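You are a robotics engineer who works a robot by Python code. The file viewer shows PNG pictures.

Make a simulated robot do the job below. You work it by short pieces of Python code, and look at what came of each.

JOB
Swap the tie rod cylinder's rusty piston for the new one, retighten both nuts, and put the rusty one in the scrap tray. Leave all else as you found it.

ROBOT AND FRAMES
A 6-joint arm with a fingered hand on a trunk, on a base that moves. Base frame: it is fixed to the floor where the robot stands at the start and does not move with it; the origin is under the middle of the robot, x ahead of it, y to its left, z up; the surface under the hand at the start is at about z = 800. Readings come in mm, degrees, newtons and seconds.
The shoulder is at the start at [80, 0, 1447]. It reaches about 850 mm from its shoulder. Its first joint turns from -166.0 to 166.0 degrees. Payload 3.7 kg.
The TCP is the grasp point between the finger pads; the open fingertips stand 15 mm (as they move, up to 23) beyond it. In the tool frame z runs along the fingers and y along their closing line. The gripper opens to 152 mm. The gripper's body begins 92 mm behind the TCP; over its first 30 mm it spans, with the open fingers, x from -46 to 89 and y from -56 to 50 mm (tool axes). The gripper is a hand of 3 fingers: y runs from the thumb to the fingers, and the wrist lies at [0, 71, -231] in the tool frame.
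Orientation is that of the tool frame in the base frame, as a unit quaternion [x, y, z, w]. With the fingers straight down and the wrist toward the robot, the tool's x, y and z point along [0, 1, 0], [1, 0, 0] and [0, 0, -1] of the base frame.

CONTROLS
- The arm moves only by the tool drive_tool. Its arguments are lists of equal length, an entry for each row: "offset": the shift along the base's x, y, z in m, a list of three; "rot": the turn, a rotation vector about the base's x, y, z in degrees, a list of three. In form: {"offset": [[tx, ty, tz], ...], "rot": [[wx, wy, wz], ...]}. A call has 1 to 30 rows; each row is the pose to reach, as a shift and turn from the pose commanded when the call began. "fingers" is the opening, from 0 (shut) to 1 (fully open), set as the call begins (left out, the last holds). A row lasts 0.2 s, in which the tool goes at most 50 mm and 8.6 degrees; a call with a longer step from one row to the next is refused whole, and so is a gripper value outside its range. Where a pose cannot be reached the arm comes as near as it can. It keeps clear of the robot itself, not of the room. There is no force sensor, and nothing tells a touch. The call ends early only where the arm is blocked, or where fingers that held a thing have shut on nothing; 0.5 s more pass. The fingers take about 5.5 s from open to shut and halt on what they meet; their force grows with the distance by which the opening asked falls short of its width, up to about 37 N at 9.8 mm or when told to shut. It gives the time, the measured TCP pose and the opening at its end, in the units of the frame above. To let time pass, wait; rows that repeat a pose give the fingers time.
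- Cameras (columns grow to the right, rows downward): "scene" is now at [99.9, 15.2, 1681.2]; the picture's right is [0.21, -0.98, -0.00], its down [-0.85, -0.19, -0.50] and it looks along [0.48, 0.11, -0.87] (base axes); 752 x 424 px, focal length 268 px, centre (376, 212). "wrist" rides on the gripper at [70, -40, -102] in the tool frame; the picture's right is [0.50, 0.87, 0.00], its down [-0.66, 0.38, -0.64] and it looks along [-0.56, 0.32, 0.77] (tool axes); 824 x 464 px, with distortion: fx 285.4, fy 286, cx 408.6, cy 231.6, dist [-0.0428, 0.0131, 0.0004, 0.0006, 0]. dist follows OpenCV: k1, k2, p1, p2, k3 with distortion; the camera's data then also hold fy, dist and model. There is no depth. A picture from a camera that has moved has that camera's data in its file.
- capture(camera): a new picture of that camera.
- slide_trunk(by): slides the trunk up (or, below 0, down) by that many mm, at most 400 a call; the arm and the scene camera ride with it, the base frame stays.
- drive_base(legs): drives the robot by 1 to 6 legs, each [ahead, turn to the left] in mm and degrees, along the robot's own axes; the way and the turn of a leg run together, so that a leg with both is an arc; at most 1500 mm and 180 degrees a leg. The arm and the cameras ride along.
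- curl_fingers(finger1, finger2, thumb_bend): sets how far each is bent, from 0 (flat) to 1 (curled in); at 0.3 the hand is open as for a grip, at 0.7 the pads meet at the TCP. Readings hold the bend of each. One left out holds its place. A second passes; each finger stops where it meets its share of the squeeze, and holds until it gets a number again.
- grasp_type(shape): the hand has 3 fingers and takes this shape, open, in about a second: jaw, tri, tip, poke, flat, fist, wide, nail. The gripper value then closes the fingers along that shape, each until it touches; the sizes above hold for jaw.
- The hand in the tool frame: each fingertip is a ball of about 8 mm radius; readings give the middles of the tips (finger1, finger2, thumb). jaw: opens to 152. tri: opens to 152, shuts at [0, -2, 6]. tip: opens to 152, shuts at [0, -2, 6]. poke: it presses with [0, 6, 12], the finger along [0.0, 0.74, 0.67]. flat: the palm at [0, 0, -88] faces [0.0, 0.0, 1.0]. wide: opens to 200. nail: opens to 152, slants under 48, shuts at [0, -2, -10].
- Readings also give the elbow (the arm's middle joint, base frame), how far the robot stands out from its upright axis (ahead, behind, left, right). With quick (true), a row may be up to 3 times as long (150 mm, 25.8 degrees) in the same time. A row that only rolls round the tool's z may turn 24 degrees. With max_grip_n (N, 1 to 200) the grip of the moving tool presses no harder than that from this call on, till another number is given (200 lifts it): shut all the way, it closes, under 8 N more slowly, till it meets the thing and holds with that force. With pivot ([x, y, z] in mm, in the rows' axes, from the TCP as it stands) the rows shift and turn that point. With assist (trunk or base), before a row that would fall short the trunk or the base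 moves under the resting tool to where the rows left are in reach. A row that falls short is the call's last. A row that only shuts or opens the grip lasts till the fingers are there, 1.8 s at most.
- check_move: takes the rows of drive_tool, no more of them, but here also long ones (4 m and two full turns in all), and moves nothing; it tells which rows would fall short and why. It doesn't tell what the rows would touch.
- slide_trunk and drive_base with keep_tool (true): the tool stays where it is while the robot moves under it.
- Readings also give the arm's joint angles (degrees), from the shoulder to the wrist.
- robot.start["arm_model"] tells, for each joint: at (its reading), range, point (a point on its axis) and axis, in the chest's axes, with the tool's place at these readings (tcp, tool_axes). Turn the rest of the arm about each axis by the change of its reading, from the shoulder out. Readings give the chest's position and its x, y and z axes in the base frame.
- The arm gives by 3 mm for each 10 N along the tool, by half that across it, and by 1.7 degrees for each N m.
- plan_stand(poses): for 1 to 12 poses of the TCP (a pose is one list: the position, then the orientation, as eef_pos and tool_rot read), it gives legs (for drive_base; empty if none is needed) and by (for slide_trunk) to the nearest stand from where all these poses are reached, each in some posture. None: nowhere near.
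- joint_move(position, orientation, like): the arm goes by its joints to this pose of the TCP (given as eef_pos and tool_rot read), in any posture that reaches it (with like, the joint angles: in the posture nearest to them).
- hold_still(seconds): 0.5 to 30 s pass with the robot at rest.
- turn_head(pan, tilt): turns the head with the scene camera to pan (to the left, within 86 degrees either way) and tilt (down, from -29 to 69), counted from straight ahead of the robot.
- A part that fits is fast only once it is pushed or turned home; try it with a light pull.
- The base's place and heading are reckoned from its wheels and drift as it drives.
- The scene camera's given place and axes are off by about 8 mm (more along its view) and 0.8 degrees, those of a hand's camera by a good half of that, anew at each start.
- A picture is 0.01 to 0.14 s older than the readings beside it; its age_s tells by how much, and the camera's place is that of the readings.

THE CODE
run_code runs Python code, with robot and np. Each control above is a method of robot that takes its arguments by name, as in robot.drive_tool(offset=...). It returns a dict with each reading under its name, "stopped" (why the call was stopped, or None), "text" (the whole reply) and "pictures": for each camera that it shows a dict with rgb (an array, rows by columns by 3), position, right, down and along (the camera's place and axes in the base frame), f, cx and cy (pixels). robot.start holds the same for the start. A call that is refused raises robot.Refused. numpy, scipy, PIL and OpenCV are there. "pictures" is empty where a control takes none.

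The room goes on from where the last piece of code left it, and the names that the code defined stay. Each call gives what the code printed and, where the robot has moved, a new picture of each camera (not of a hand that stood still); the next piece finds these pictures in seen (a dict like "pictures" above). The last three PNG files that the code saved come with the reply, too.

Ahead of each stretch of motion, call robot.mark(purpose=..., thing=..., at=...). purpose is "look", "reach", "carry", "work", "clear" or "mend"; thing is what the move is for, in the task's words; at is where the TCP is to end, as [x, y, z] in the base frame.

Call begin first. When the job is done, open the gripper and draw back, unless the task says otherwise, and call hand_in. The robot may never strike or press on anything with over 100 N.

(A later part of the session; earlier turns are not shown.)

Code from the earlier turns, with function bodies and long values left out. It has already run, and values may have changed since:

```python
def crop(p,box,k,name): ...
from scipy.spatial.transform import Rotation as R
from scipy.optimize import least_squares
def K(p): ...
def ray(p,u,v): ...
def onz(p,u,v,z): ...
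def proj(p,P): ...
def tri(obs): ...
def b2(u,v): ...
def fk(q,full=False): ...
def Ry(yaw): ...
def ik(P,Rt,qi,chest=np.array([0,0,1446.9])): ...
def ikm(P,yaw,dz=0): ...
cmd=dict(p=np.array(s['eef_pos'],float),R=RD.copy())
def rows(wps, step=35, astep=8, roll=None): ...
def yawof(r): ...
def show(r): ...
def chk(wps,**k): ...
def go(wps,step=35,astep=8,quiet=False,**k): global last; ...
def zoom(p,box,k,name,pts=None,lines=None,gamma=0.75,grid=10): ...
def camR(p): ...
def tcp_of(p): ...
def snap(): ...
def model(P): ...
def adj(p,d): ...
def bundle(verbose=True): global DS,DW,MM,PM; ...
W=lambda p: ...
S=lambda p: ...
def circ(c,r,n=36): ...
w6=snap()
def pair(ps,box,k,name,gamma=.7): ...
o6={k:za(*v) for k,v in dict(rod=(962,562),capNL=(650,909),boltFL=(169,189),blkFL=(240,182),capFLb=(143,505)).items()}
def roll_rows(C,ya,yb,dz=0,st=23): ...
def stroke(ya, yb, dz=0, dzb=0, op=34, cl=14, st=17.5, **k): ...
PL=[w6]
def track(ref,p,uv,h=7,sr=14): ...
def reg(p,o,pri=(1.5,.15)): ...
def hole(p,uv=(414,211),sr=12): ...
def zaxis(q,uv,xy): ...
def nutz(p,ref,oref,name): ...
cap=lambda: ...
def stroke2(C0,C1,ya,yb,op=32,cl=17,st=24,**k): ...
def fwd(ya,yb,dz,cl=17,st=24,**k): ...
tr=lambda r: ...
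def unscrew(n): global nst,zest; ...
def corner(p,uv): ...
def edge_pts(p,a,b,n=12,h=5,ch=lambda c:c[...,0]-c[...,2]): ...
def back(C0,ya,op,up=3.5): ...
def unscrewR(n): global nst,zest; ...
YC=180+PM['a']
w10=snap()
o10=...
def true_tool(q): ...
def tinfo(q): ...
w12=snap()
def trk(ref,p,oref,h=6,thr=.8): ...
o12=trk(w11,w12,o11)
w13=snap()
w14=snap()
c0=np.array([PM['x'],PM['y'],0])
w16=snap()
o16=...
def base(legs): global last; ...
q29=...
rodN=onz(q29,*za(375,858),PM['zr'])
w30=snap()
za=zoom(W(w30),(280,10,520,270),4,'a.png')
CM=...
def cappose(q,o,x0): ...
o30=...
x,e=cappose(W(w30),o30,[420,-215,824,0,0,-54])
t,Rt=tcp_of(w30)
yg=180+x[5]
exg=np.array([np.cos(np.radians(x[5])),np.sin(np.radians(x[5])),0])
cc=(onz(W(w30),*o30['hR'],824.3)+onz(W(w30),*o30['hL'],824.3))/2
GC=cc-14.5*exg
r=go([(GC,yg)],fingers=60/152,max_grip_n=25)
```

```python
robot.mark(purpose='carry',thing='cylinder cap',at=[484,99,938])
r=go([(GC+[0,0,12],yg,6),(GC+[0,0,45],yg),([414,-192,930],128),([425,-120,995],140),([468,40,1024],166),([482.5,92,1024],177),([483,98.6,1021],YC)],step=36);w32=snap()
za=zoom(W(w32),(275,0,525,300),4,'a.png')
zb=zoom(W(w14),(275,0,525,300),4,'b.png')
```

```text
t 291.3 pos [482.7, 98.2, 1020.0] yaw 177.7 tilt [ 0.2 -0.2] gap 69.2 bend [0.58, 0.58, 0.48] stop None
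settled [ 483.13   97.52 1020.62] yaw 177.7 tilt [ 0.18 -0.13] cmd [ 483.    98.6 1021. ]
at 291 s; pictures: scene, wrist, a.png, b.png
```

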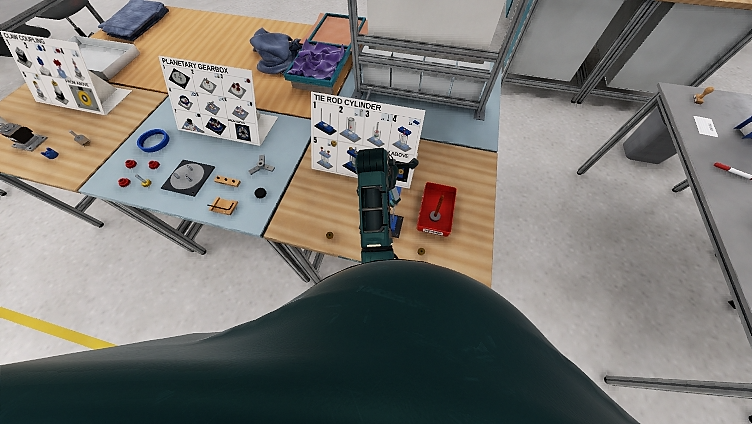

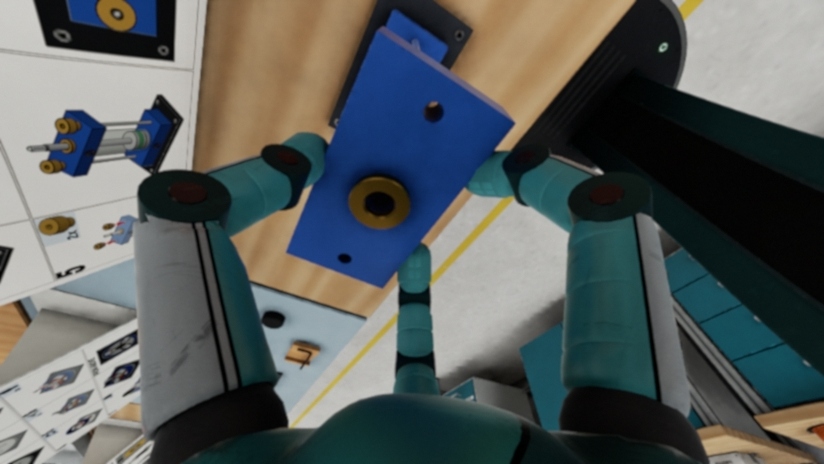

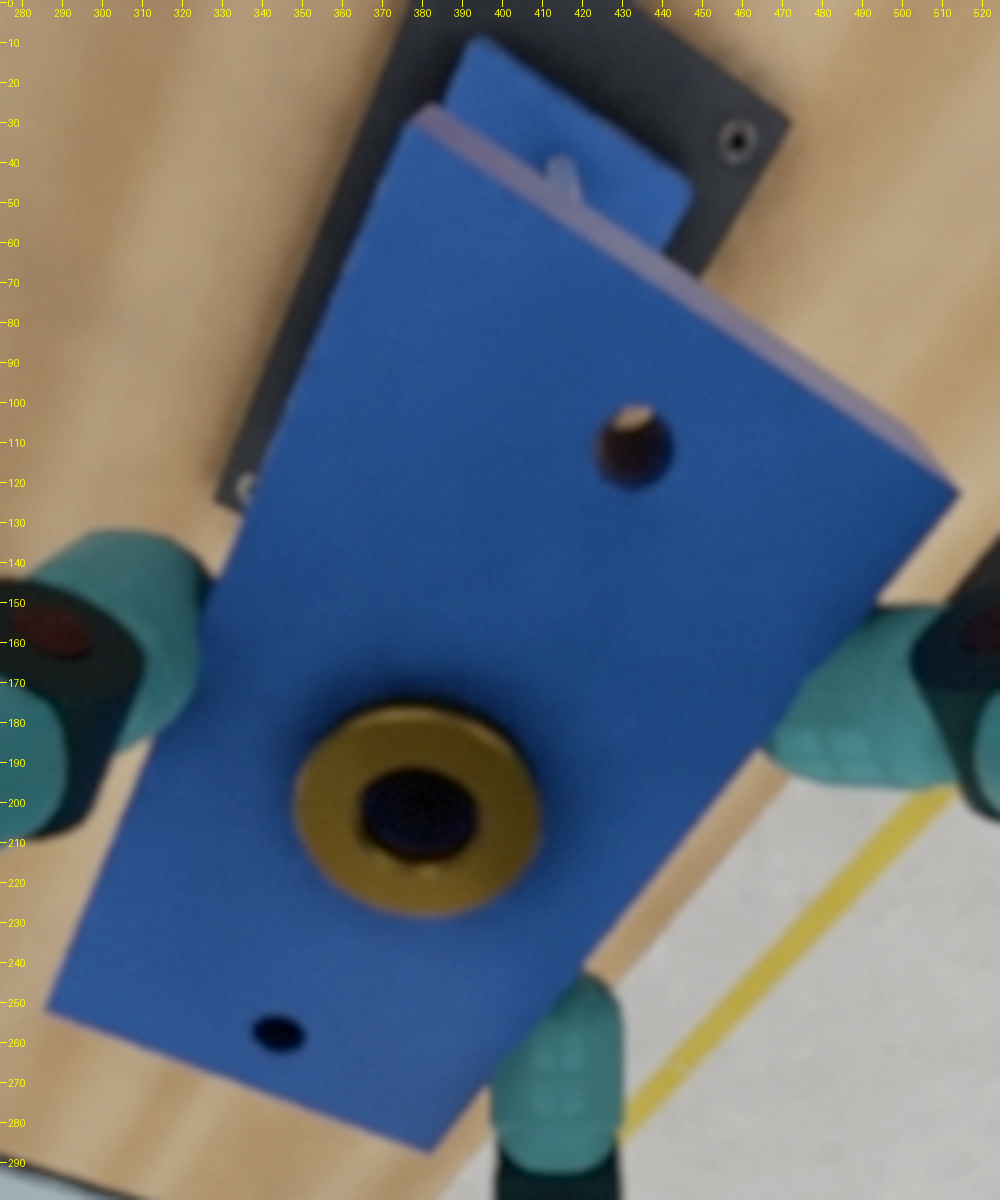

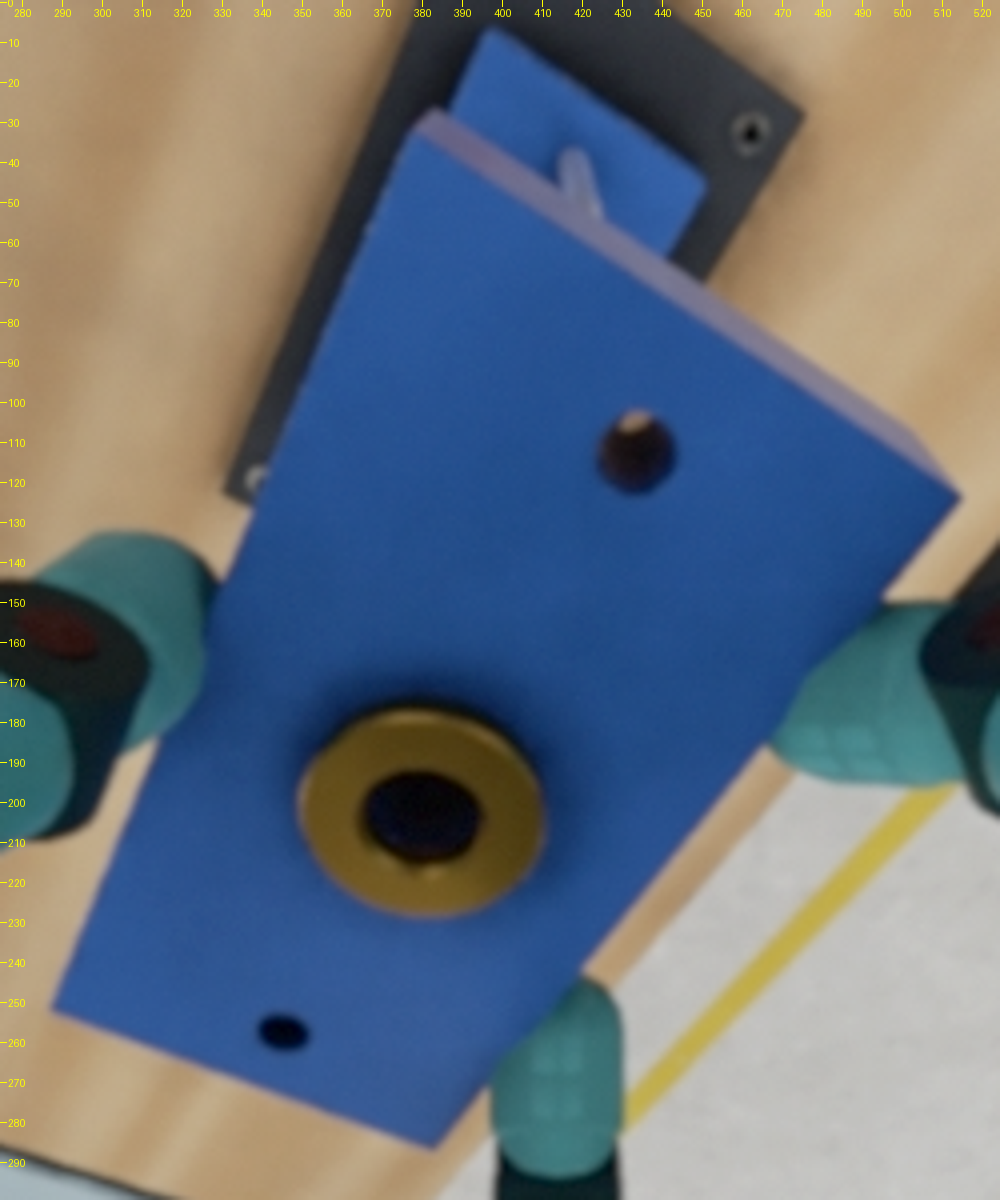

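```python
c14={k:zb(*v) for k,v in dict(capFR=(412,130),capNR=(963,496),capNL=(434,1152),capFL=(49,1009),hR=(637,452),hL=(283.5,1032.5)).items()}
b14={k:zb(*v) for k,v in dict(boltNR=(751,134),blkNR=(708,185),blkFR=(488,27)).items()}
def capstate(p,ref=w14,bref=b14):
    c={k:track(w14,p,uv,h=(13 if k=='hR' else 8),sr=7)[0] for k,uv in c14.items()}
    b=trk(ref,p,bref);q=reg(p,b,(1.0,.1))
    x,e=cappose(q,c,[501,98,tcp_of(p)[0][2],0,0,-2]);print('cap',x,'res %.2f'%e,len(b));tinfo(q);return x
x14=capstate(w14);x32=capstate(w32);print(rodN,PM['a'])
```

```text
cap [ 500.59   98.62 1023.55    0.27    0.96   -2.12] res 0.29 3
true tcp [ 484.14   99.37 1020.97] yaw 177.81 tilt [-0.1   0.35] minus cmd [ 1.14  0.77 -0.03]
cap [ 498.55   97.33 1023.71    0.29    1.02   -2.3 ] res 0.44 3
true tcp [ 481.65   98.31 1020.7 ] yaw 177.73 tilt [ 0.12 -0.1 ] minus cmd [-1.35 -0.29 -0.3 ]
[500.19  97.8  986.21] -2.118862002622011
at 291 s; pictures: none, as the robot has not moved
```

```python
C=cmd['p'].copy();C[2]=0;YC2=YC+.18
A=C+[2.2,.6,0]
r=go([(A+[0,0,1012],YC2,5),(A+[0,0,1001],YC2,2.8)]);w33=snap();x=capstate(w33)
if x[2]<1005.2:
    B=C+[2.8,1.1,0]
    r=go([(B+[0,0,988],YC2,3.3)]);
    if r['eef_pos'][2]<989.8:
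        r=go([(B+[0,0,975],YC2,4.5)])
    w34=snap()
    zb=zoom(W(w13),(375,0,525,100),4,'b.png')
```

```text
t 293.0 pos [485.2, 97.9, 999.7] yaw 177.7 tilt [ 0.2 -0.2] gap 69.6 bend [0.58, 0.58, 0.48] stop None
settled [ 485.65   98.58 1000.35] yaw 177.7 tilt [ 0.24 -0.16] cmd [ 485.2   99.2 1001. ]
cap [ 500.96   97.61 1003.65   -0.15    0.96   -2.27] res 0.39 3
true tcp [ 484.05   98.63 1000.46] yaw 177.73 tilt [ 0.19 -0.15] minus cmd [-1.15 -0.57 -0.54]
t 294.3 pos [486.7, 100.0, 989.0] yaw 177.7 tilt [ 0.2 -0.2] gap 69.7 bend [0.58, 0.58, 0.48] stop None
t 295.4 pos [487.2, 99.2, 974.8] yaw 177.7 tilt [ 0.2 -0.2] gap 69.7 bend [0.58, 0.58, 0.48] stop None
settled [486.22  98.2  974.38] yaw 177.7 tilt [ 0.2  -0.08] cmd [485.8  99.7 975. ]
at 295 s; pictures: scene, wrist, b.png
```

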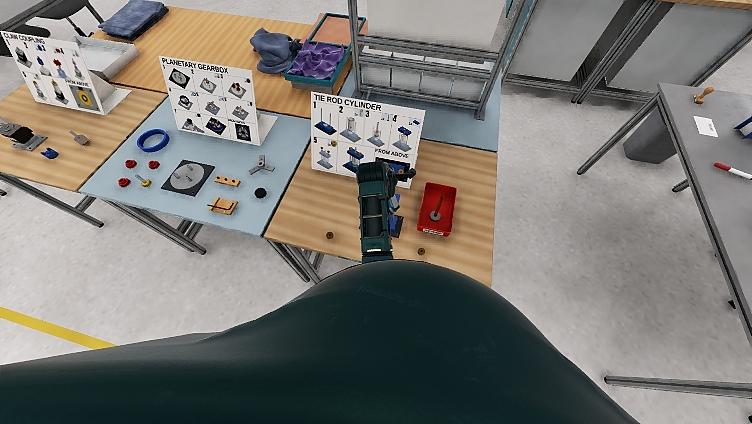

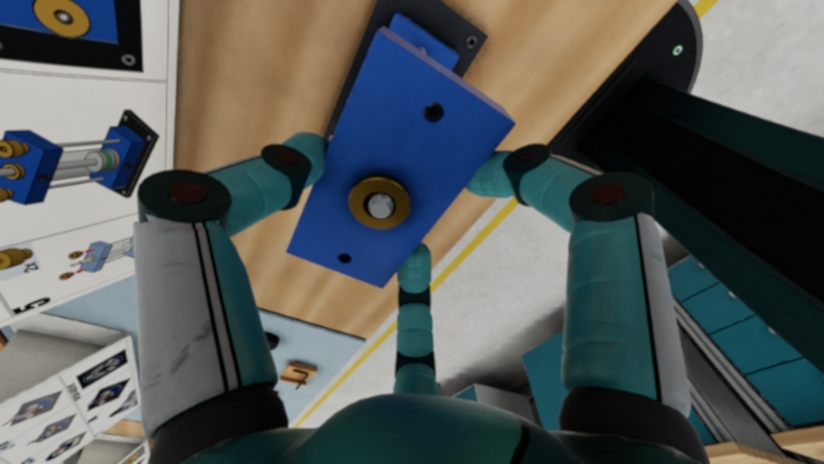

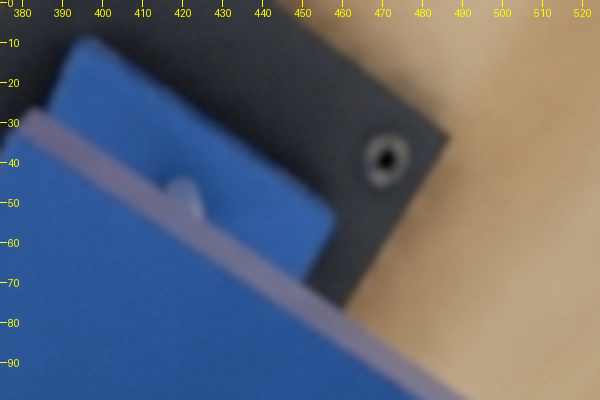

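```python
b13={k:zb(*v) for k,v in dict(boltNR=(386,160),blkNR=(338,216),blkFR=(83,40)).items()}
x13=capstate(w13,w13,b13);x34=capstate(w34,w13,b13)
d=np.r_[(np.array([PM['x'],PM['y']])+x13[:2])/2-x34[:2],0];print(d)
B=B+np.clip(d,-1.2,1.2);YC2+=.15
r=go([(B+[0,0,971],YC2),(B+[0,0,962],YC2,2.3)]);w35=snap()
if (r['eef_pos'][2]+tcp_of(w35)[0][2])/2<963.3:
    r=go([(B+[0,0,948],YC2,4.7)]);w36=snap();capstate(w36,w13,b13)
```

```text
cap [501.28  99.08 977.32   0.11   0.98  -2.17] res 0.58 3
true tcp [484.79  99.83 974.83] yaw 177.81 tilt [-0.2   0.24] minus cmd [-1.01  0.13 -0.17]
cap [502.21  98.48 978.6    0.01   1.03  -2.32] res 0.46 3
true tcp [485.29  99.44 975.52] yaw 177.73 tilt [ 0.16 -0.05] minus cmd [-0.51 -0.26  0.52]
[-0.92  0.37  0.  ]
t 296.9 pos [485.0, 100.4, 962.7] yaw 177.7 tilt [ 0.2 -0.2] gap 69.2 bend [0.58, 0.58, 0.48] stop None
settled [483.78 100.46 962.3 ] yaw 177.7 tilt [ 0.28 -0.1 ] cmd [484.88 100.07 962.  ]
t 298.0 pos [485.6, 99.7, 948.2] yaw 177.7 tilt [ 0.2 -0.2] gap 69.2 bend [0.58, 0.58, 0.48] stop None
settled [486.    98.7  949.15] yaw 177.8 tilt [ 0.24 -0.07] cmd [484.88 100.07 948.  ]
cap [500.76  98.74 953.62  -1.16  -0.93  -2.06] res 4.68 3
true tcp [484.82  99.79 950.22] yaw 177.75 tilt [ 0.21 -0.05] minus cmd [-0.06 -0.28  2.22]
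at 298 s; pictures: scene, wrist
```

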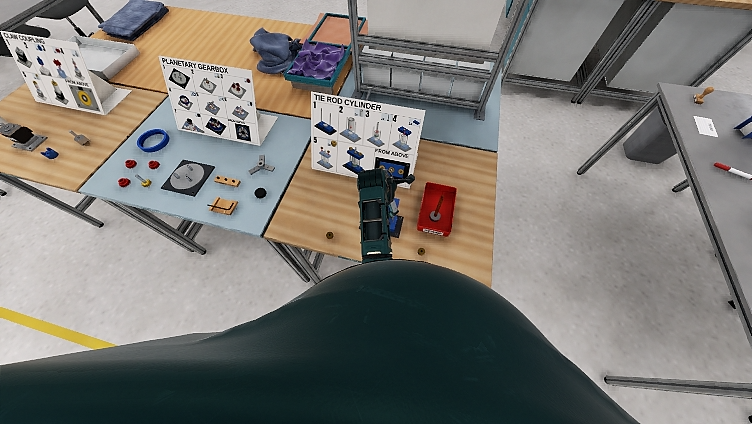

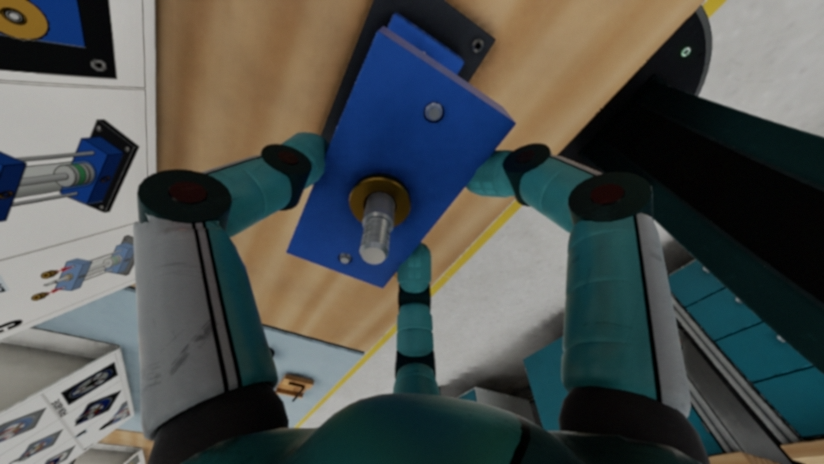

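```python
r=go([(B+[0,0,935.5],YC2,2.5)]);w37=snap()
pair([w12,w37],(275,0,525,300),3,'a.png')
o=trk(w12,w37,o12);print({k:(o[k]-o12[k]).round(1) for k in o})
```

```text
t 299.5 pos [485.4, 101.0, 936.8] yaw 177.7 tilt [ 0.5 -0.2] gap 69.2 bend [0.58, 0.58, 0.48] stop None
settled [484.35  99.85 936.88] yaw 177.7 tilt [ 0.54 -0.13] cmd [484.88 100.07 935.5 ]
{'capFL': array([-1. ,  0.2]), 'capNR': array([ 0.4, -0.7]), 'capFR': array([ 0. , -1.6]), 'boltNR': array([0.5, 0.3]), 'blkNR': array([ 0.5, -0. ]), 'topR': array([-0.7, -4. ])}
at 300 s; pictures: scene, wrist, a.png
```

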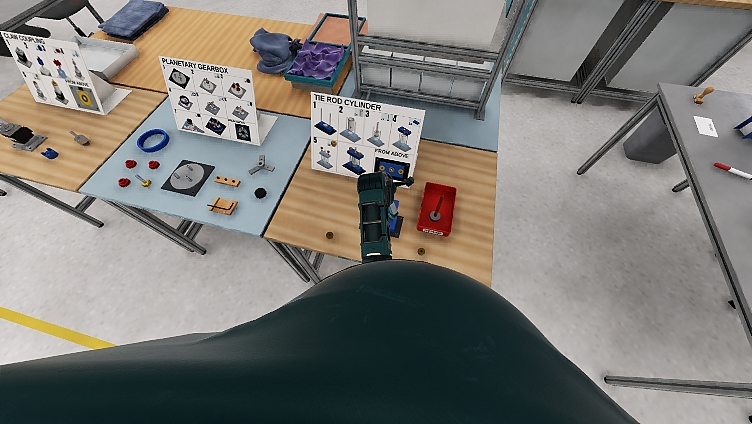

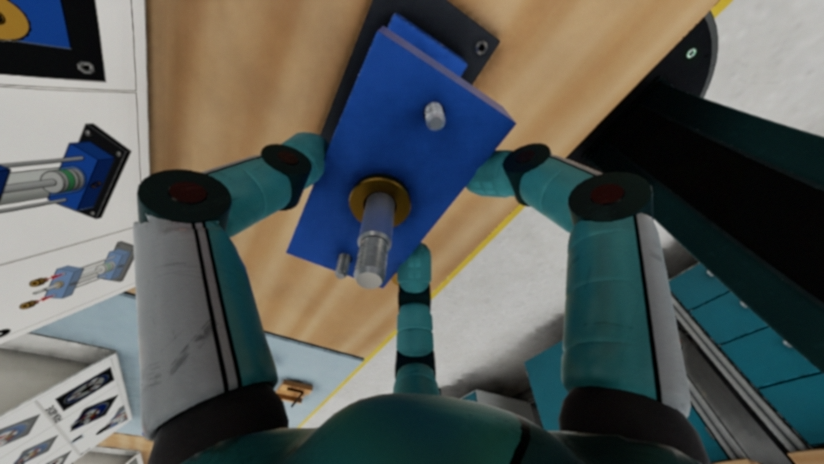

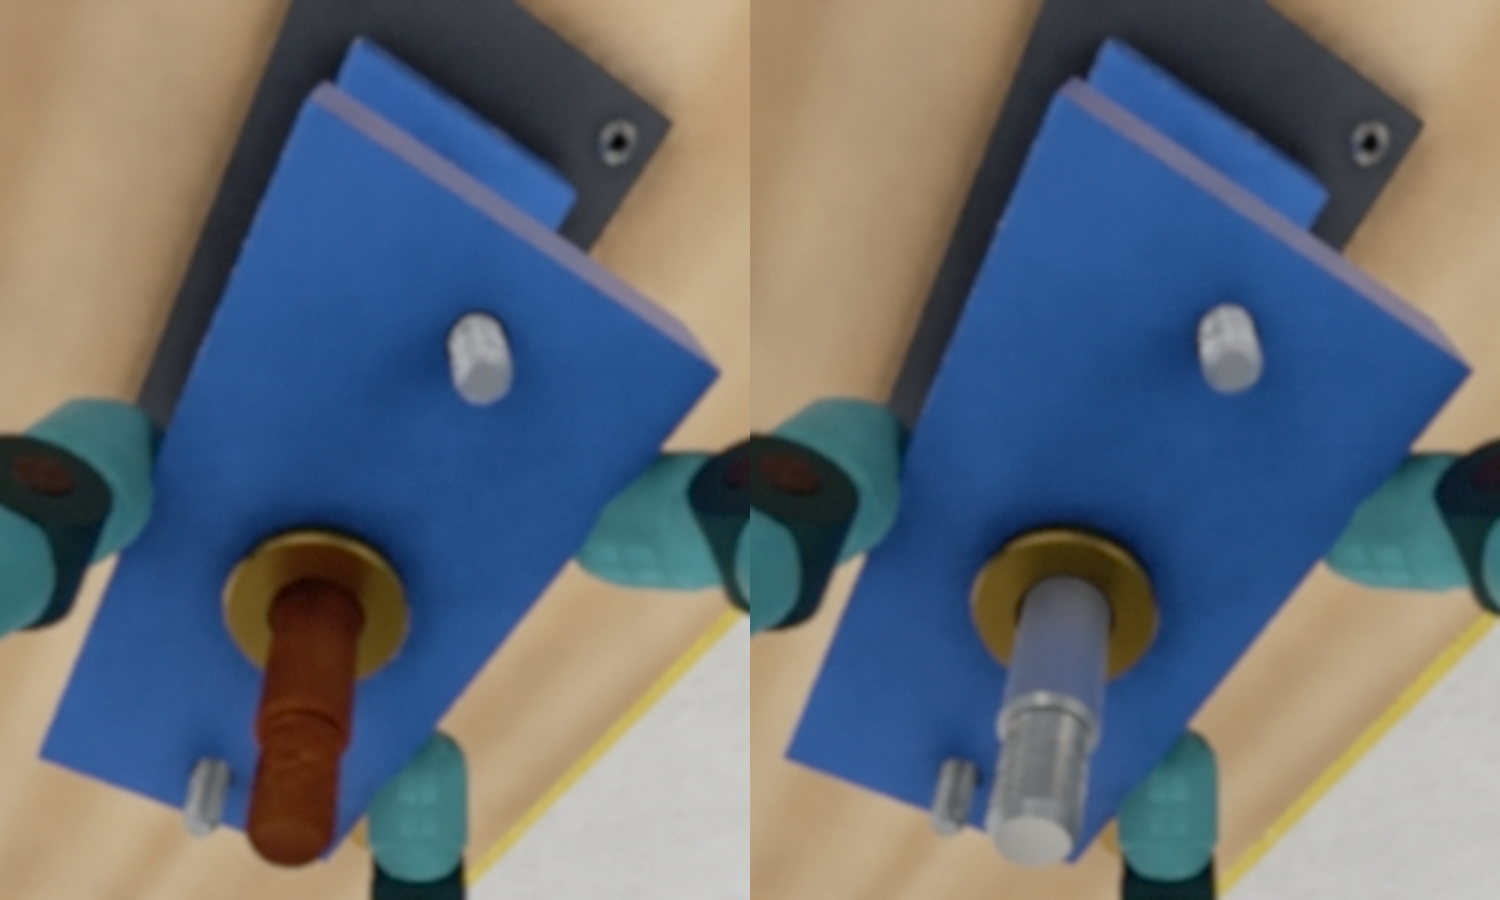

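```python
robot.mark(purpose='clear',thing='cylinder cap',at=[486,99,1015])
r=go([(cmd['p'].copy(),YC2)],fingers=104/152);print(r['fingertips'])
assert tr(r).min()>54
r=go([([488,99,970],YC)],step=12);w38=snap()
o=trk(w10,w38,o10);q=reg(w38,{k:v for k,v in o.items() if not k.startswith('cap')},(1.5,.1))
print(list(o),cappose(q,{k:v for k,v in o.items() if k.startswith('cap')},[501,98,941,0,0,-2]))
print('before',cappose(reg(w10,{k:v for k,v in o10.items() if not k.startswith('cap')},(1.5,.1)),{k:v for k,v in o10.items() if k.startswith('cap')},[501,98,941,0,0,-2]))
print('left nut',onz(q,*hole(w38,(403,258),6),817.5))
pair([w10,w38],(300,20,520,280),3,'a.png')
```

```text
t 301.1 pos [485.6, 100.3, 935.9] yaw 177.7 tilt [ 0.3 -0.2] gap 105.4 bend [0.42, 0.42, 0.42] stop None
[[52.8, 29.9, 5.7], [-53.1, 29.8, 6.1], [-0.5, -62.1, 6.1]]
t 302.1 pos [488.1, 99.4, 971.0] yaw 177.7 tilt [ 0.4 -0.1] gap 105.2 bend [0.42, 0.42, 0.42] stop None
settled [487.94  98.3  970.67] yaw 177.7 tilt [ 0.4  -0.14] cmd [488.  99. 970.]
['capFL', 'capNL', 'capNR', 'capFR', 'boltNR', 'blkNR', 'topR'] (array([500.67,  99.22, 939.68,   0.43,  -0.41,  -2.56]), np.float64(0.16929611655882582))
before (array([501.2 ,  98.82, 940.03,  -0.2 ,   0.19,  -2.24]), np.float64(0.24769510472117418))
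left nut [415.98 253.59 817.5 ]
at 302 s; pictures: scene, wrist, a.png
```

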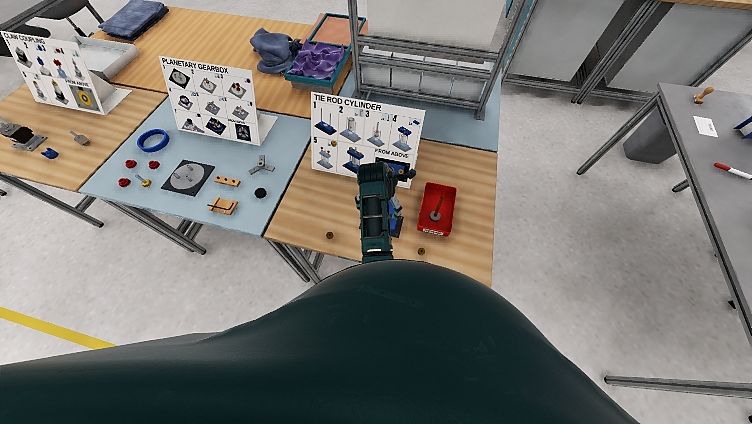

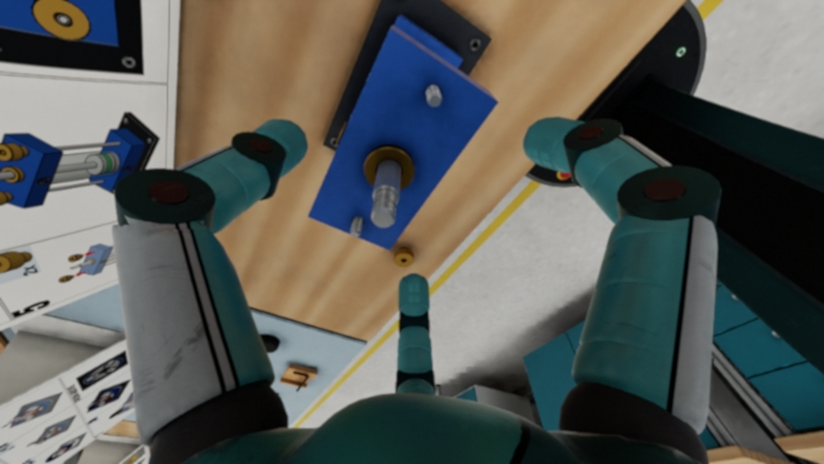

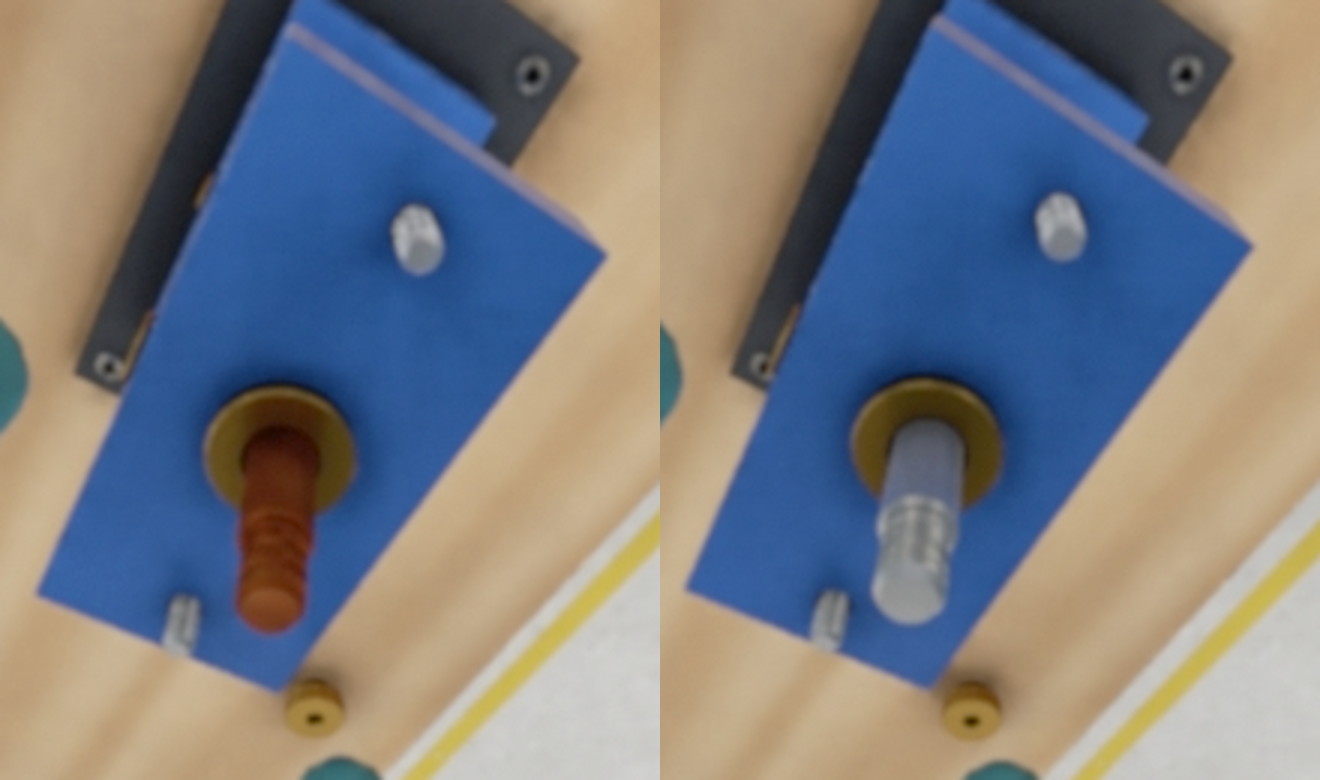

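```python
print(onz(q,403.2,260,817.5))
robot.mark(purpose='reach',thing='left nut',at=[409,270.5,816])
r=go([([488,99,1012],YC,21),([478,150,1018],180),([430,250,965],184),([409.5,270,905],184),([409,270.5,842],184,22)],step=38,fingers=40/152);w39=snap()
h=hole(w39,(414,182));X=onz(W(w39),*h,817.5);print(h,X,X-tcp_of(w39)[0])
```

```text
[408.38 270.96 817.5 ]
t 305.4 pos [409.1, 269.3, 843.7] yaw 183.8 tilt [ 0.1 -0.1] gap 39.7 bend [0.6, 0.6, 0.59] stop None
settled [407.3  269.22 842.03] yaw 184.0 tilt [ 0.11 -0.07] cmd [409.  270.5 842. ]
[411.11 182.95] [408.04 269.77 817.5 ] [  0.75   0.55 -24.53]
at 305 s; pictures: scene, wrist
```

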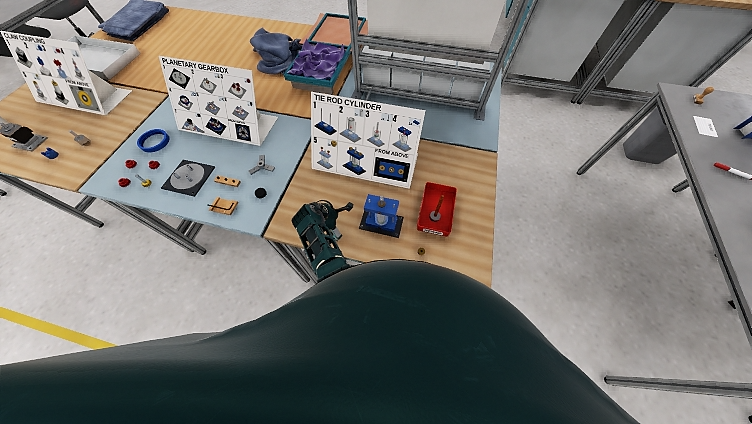

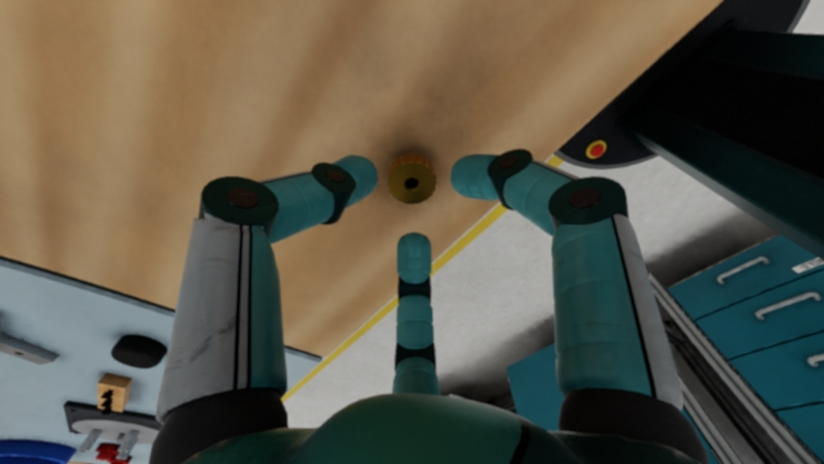

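```python
N=np.array([409.6,271.0,816.0])
r=go([(N+[0,0,6],184),(N,184)],step=10,fingers=36/152);pa=snap();print(hole(pa))
r=go([(N,184)],fingers=15/152,max_grip_n=18);pb=cap();print(hole(pb),r['fingertips'])
robot.mark(purpose='carry',thing='left nut',at=[503,140.4,961])
r=go([(N+[0,0,8],184),(N+[0,0,30],184)],step=22);pc=snap();print(hole(pc))
pair([pa,pb,pc],(365,160,465,260),5,'a.png')
if 20<r['finger_gap']<28 and abs(hole(pc)[1]-213)<3:
    r=go([([414,268,920],184),([440,250,975],184),([492,165,992],183),([503.3,140.4,988],182),([503.3,140.4,979],182)],step=34);w40=snap();print(hole(w40))
    za=zoom(W(w40),(335,60,545,250),5,'b.png',pts=[MM[k] for k in MM if not k.startswith('nut')])
```

```text
t 306.7 pos [409.4, 270.5, 816.7] yaw 183.8 tilt [ 0.1 -0.1] gap 35.9 bend [0.61, 0.61, 0.6] stop None
settled [409.23 269.83 817.44] yaw 183.9 tilt [0.08 0.  ] cmd [409.6 271.  816. ]
[413.54 211.68]
t 307.8 pos [409.6, 270.1, 816.4] yaw 183.8 tilt [ 0.1 -0.1] gap 21.0 bend [0.65, 0.65, 0.65] stop None
[415.74 213.08] [[16.1, 9.7, 6.3], [-16.3, 9.1, 4.8], [-0.2, -16.6, 6.7]]
t 308.7 pos [410.8, 270.9, 845.5] yaw 183.8 tilt [ 0.1 -0.1] gap 21.1 bend [0.65, 0.65, 0.65] stop None
settled [409.96 270.06 847.03] yaw 183.9 tilt [ 0.13 -0.07] cmd [409.6 271.  846. ]
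[415.92 212.85]
t 311.1 pos [503.6, 139.9, 979.2] yaw 181.8 tilt [ 0.2 -0.2] gap 21.0 bend [0.65, 0.65, 0.65] stop None
settled [503.24 139.97 980.62] yaw 181.9 tilt [ 0.05 -0.12] cmd [503.3 140.4 979. ]
[415.87 213.2 ]
at 311 s; pictures: scene, wrist, a.png, b.png
```

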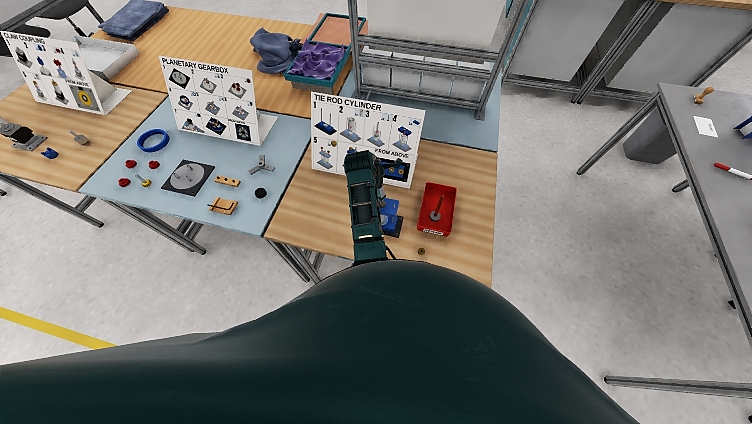

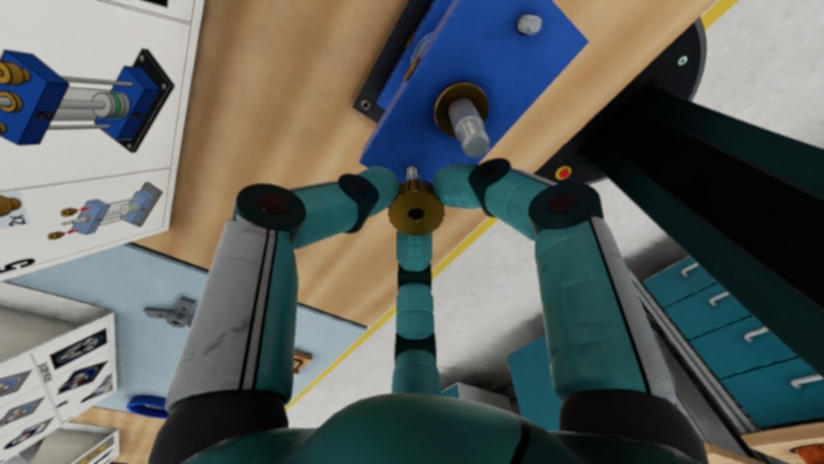

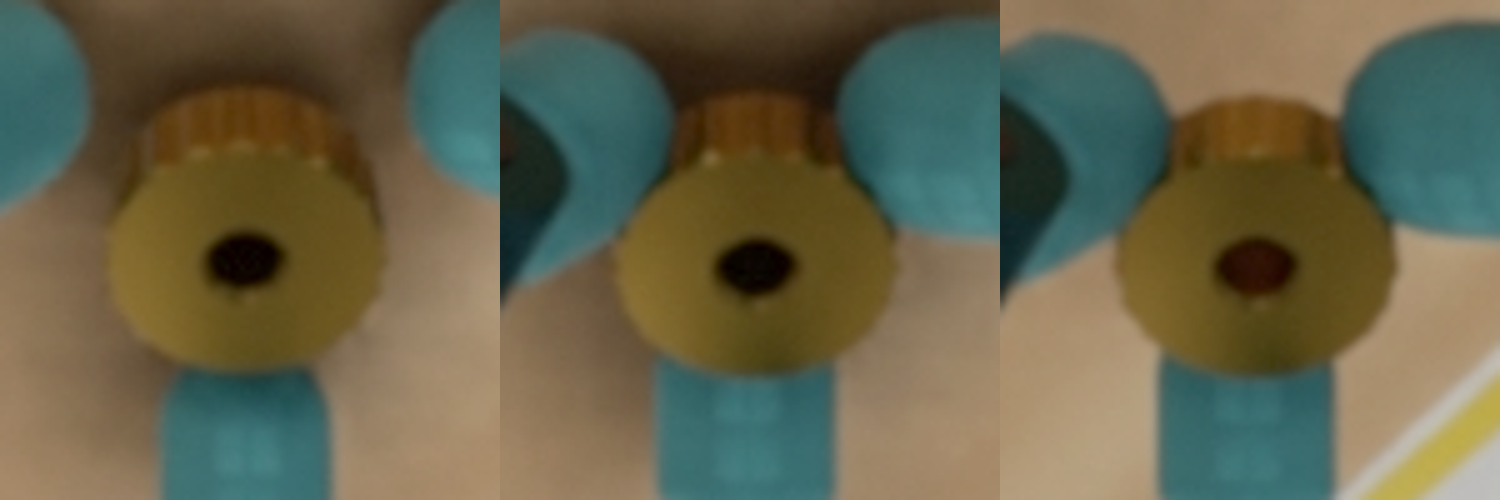

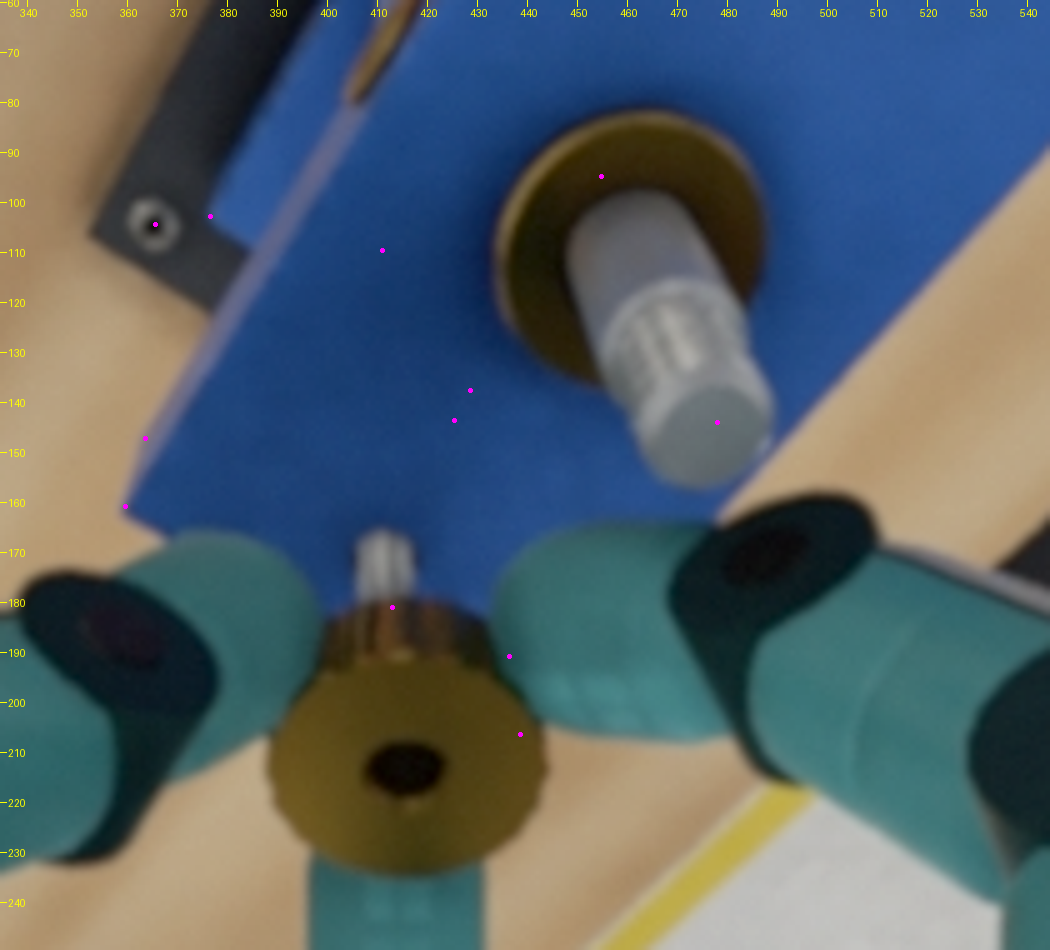

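```python
zb=zoom(W(w40),(500,0,600,70),9,'b.png',pts=[MM[k] for k in MM if not k.startswith('nut')])
o40={k:za(*v) for k,v in dict(boltFL=(154,225),blkFL=(207,219),capFL=(120,512)).items()};o40['capNR']=(588.3,41.5)
q=reg(w40,o40,(1.2,.1));t=tinfo(q)
Xn=onz(q,*hole(w40),t[2]+1.0);print('nut',Xn,'model rod',MM['topL'],'seen rod foot',onz(q,411.5,170.3,PM['zc']))
zoom(q,(385,150,445,240),11,'a.png',lines=[circ(MM['topL'],3),circ(MM['topL']-[0,0,12.5],3),circ(Xn,12.75),circ(Xn-[0,0,10],12.75)])
```

```text
true tcp [503.1  139.34 979.87] yaw 182.05 tilt [ 0.05 -0.07] minus cmd [-0.2  -1.06  0.87]
nut [501.71 139.57 980.87] model rod [502.86 140.4  953.24] seen rod foot [503.35 140.01 940.74]
at 311 s; pictures: b.png, a.png
```

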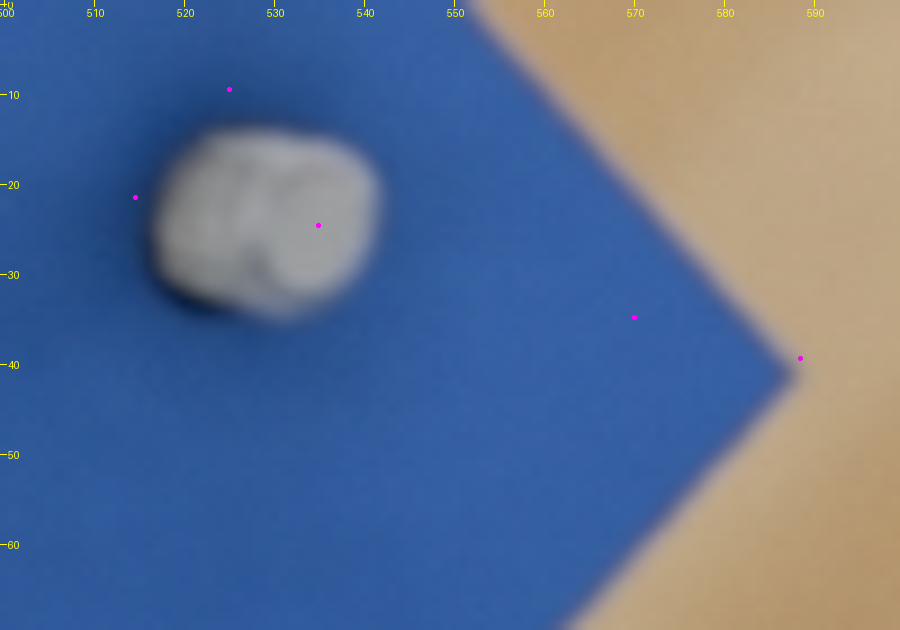

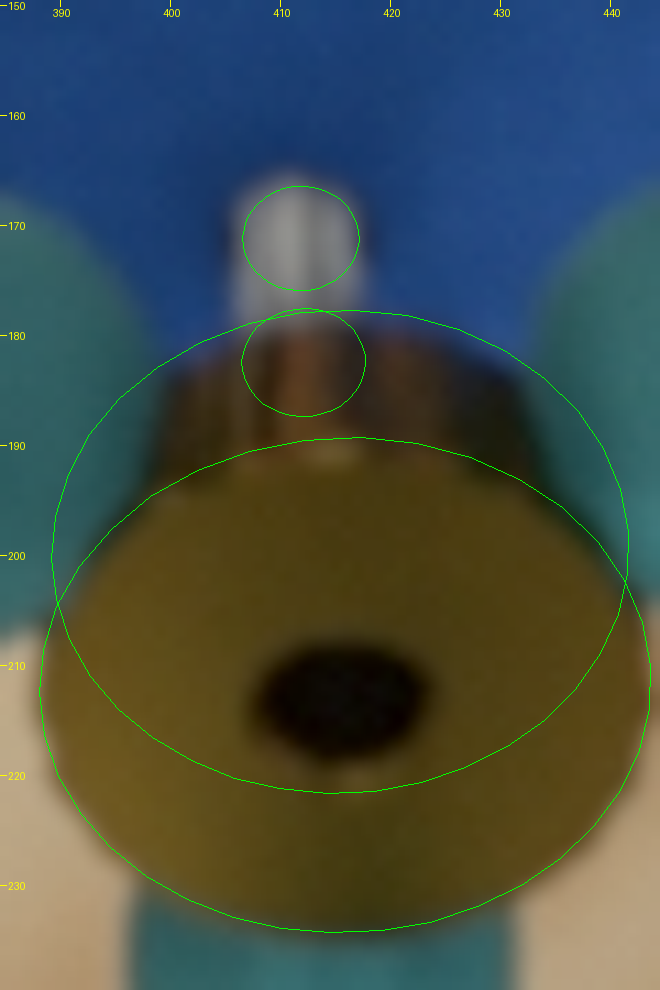

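```python
CL=np.array([504.7,141.0,0])
r=go([(CL+[0,0,973],183.5),(CL+[0,0,964],183.5,2.3)]);pa=snap();print(hole(pa))
if (r['eef_pos'][2]+tcp_of(pa)[0][2])/2<966 and abs(hole(pa)[1]-213.2)<1.5:
    r=go([(CL+[0,0,958.8],183.5,2)]);w41=snap();print(hole(w41))
    za=zoom(W(w41),(335,0,635,250),4,'a.png',pts=[MM[k] for k in MM if not k.startswith('nut')])
```

```text
t 312.6 pos [505.2, 140.9, 964.7] yaw 183.2 tilt [ 0. -0.] gap 21.0 bend [0.65, 0.65, 0.65] stop None
settled [503.91 141.01 965.42] yaw 183.2 tilt [ 0.14 -0.07] cmd [504.7 141.  964. ]
[415.83 213.06]
t 313.7 pos [504.6, 141.6, 959.2] yaw 183.2 tilt [ 0. -0.] gap 21.3 bend [0.65, 0.65, 0.65] stop None
settled [504.6  141.96 959.5 ] yaw 183.3 tilt [ 0.14 -0.  ] cmd [504.7 141.  958.8]
[415.98 212.84]
at 314 s; pictures: scene, wrist, a.png
```

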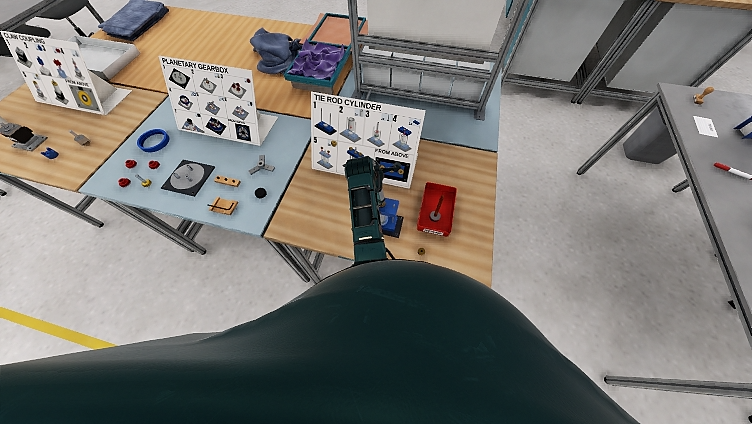

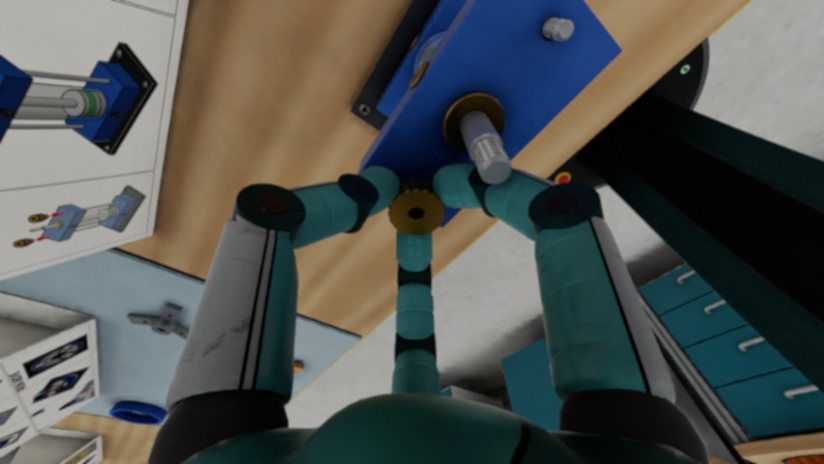

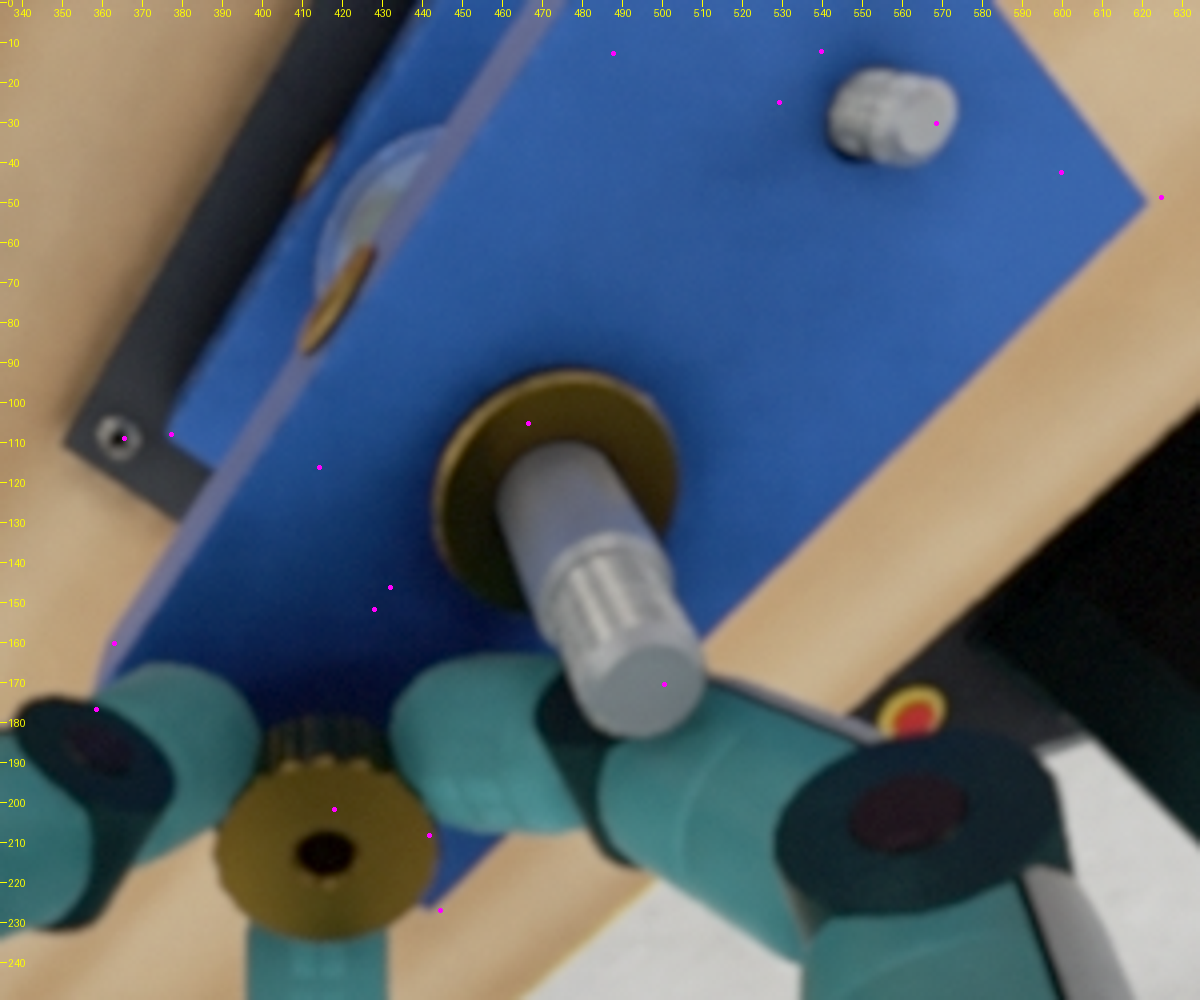

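```python
o41={k:za(*v) for k,v in dict(boltFL=(119,438),blkFL=(165,433),capNR=(1149,202),topR=(925,127)).items()}
print('now',*nutz(w41,w41,o41,'nutL'))
oL2={k:o6[k] for k in ('boltFL','blkFL','capNR')}
print('same metric: now',nutz(w41,w6,oL2,'nutL')[0],'first stroke',nutz(PL[0],w6,oL2,'nutL')[0],'last threaded',nutz(PL[-2],w6,oL2,'nutL')[0])
robot.mark(purpose='work',thing='left nut',at=[504,140.7,956.5])
r=go([(CL+[0,0,956.8],183.5)]);pa=snap();print(*nutz(pa,w41,o41,'nutL'))
CL=np.array([504.2,140.6,0])
r=go([(CL+[0,0,956.6],112.3)],astep=12);w42=snap();print(hole(w42))
za=zoom(W(w42),(190,0,490,250),4,'a.png',pts=[MM[k] for k in MM if not k.startswith('nut')])
```

```text
now 3.72 -0.25 [416.  212.8] 4
same metric: now 3.36 first stroke 0.38 last threaded 4.5
t 314.4 pos [505.5, 141.5, 958.6] yaw 183.2 tilt [ 0.1 -0.1] gap 21.8 bend [0.65, 0.65, 0.65] stop None
settled [504.04 140.16 958.63] yaw 183.2 tilt [ 0.19 -0.11] cmd [504.7 141.  956.8]
3.54 -0.3 [416.3 213.8] 4
t 316.1 pos [505.1, 139.6, 957.7] yaw 111.7 tilt [ 0.3 -0.4] gap 22.6 bend [0.65, 0.65, 0.64] stop None
settled [504.59 139.8  958.46] yaw 111.7 tilt [ 0.49 -0.25] cmd [504.2 140.6 956.6]
[415.86 214.35]
at 316 s; pictures: scene, wrist, a.png
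```

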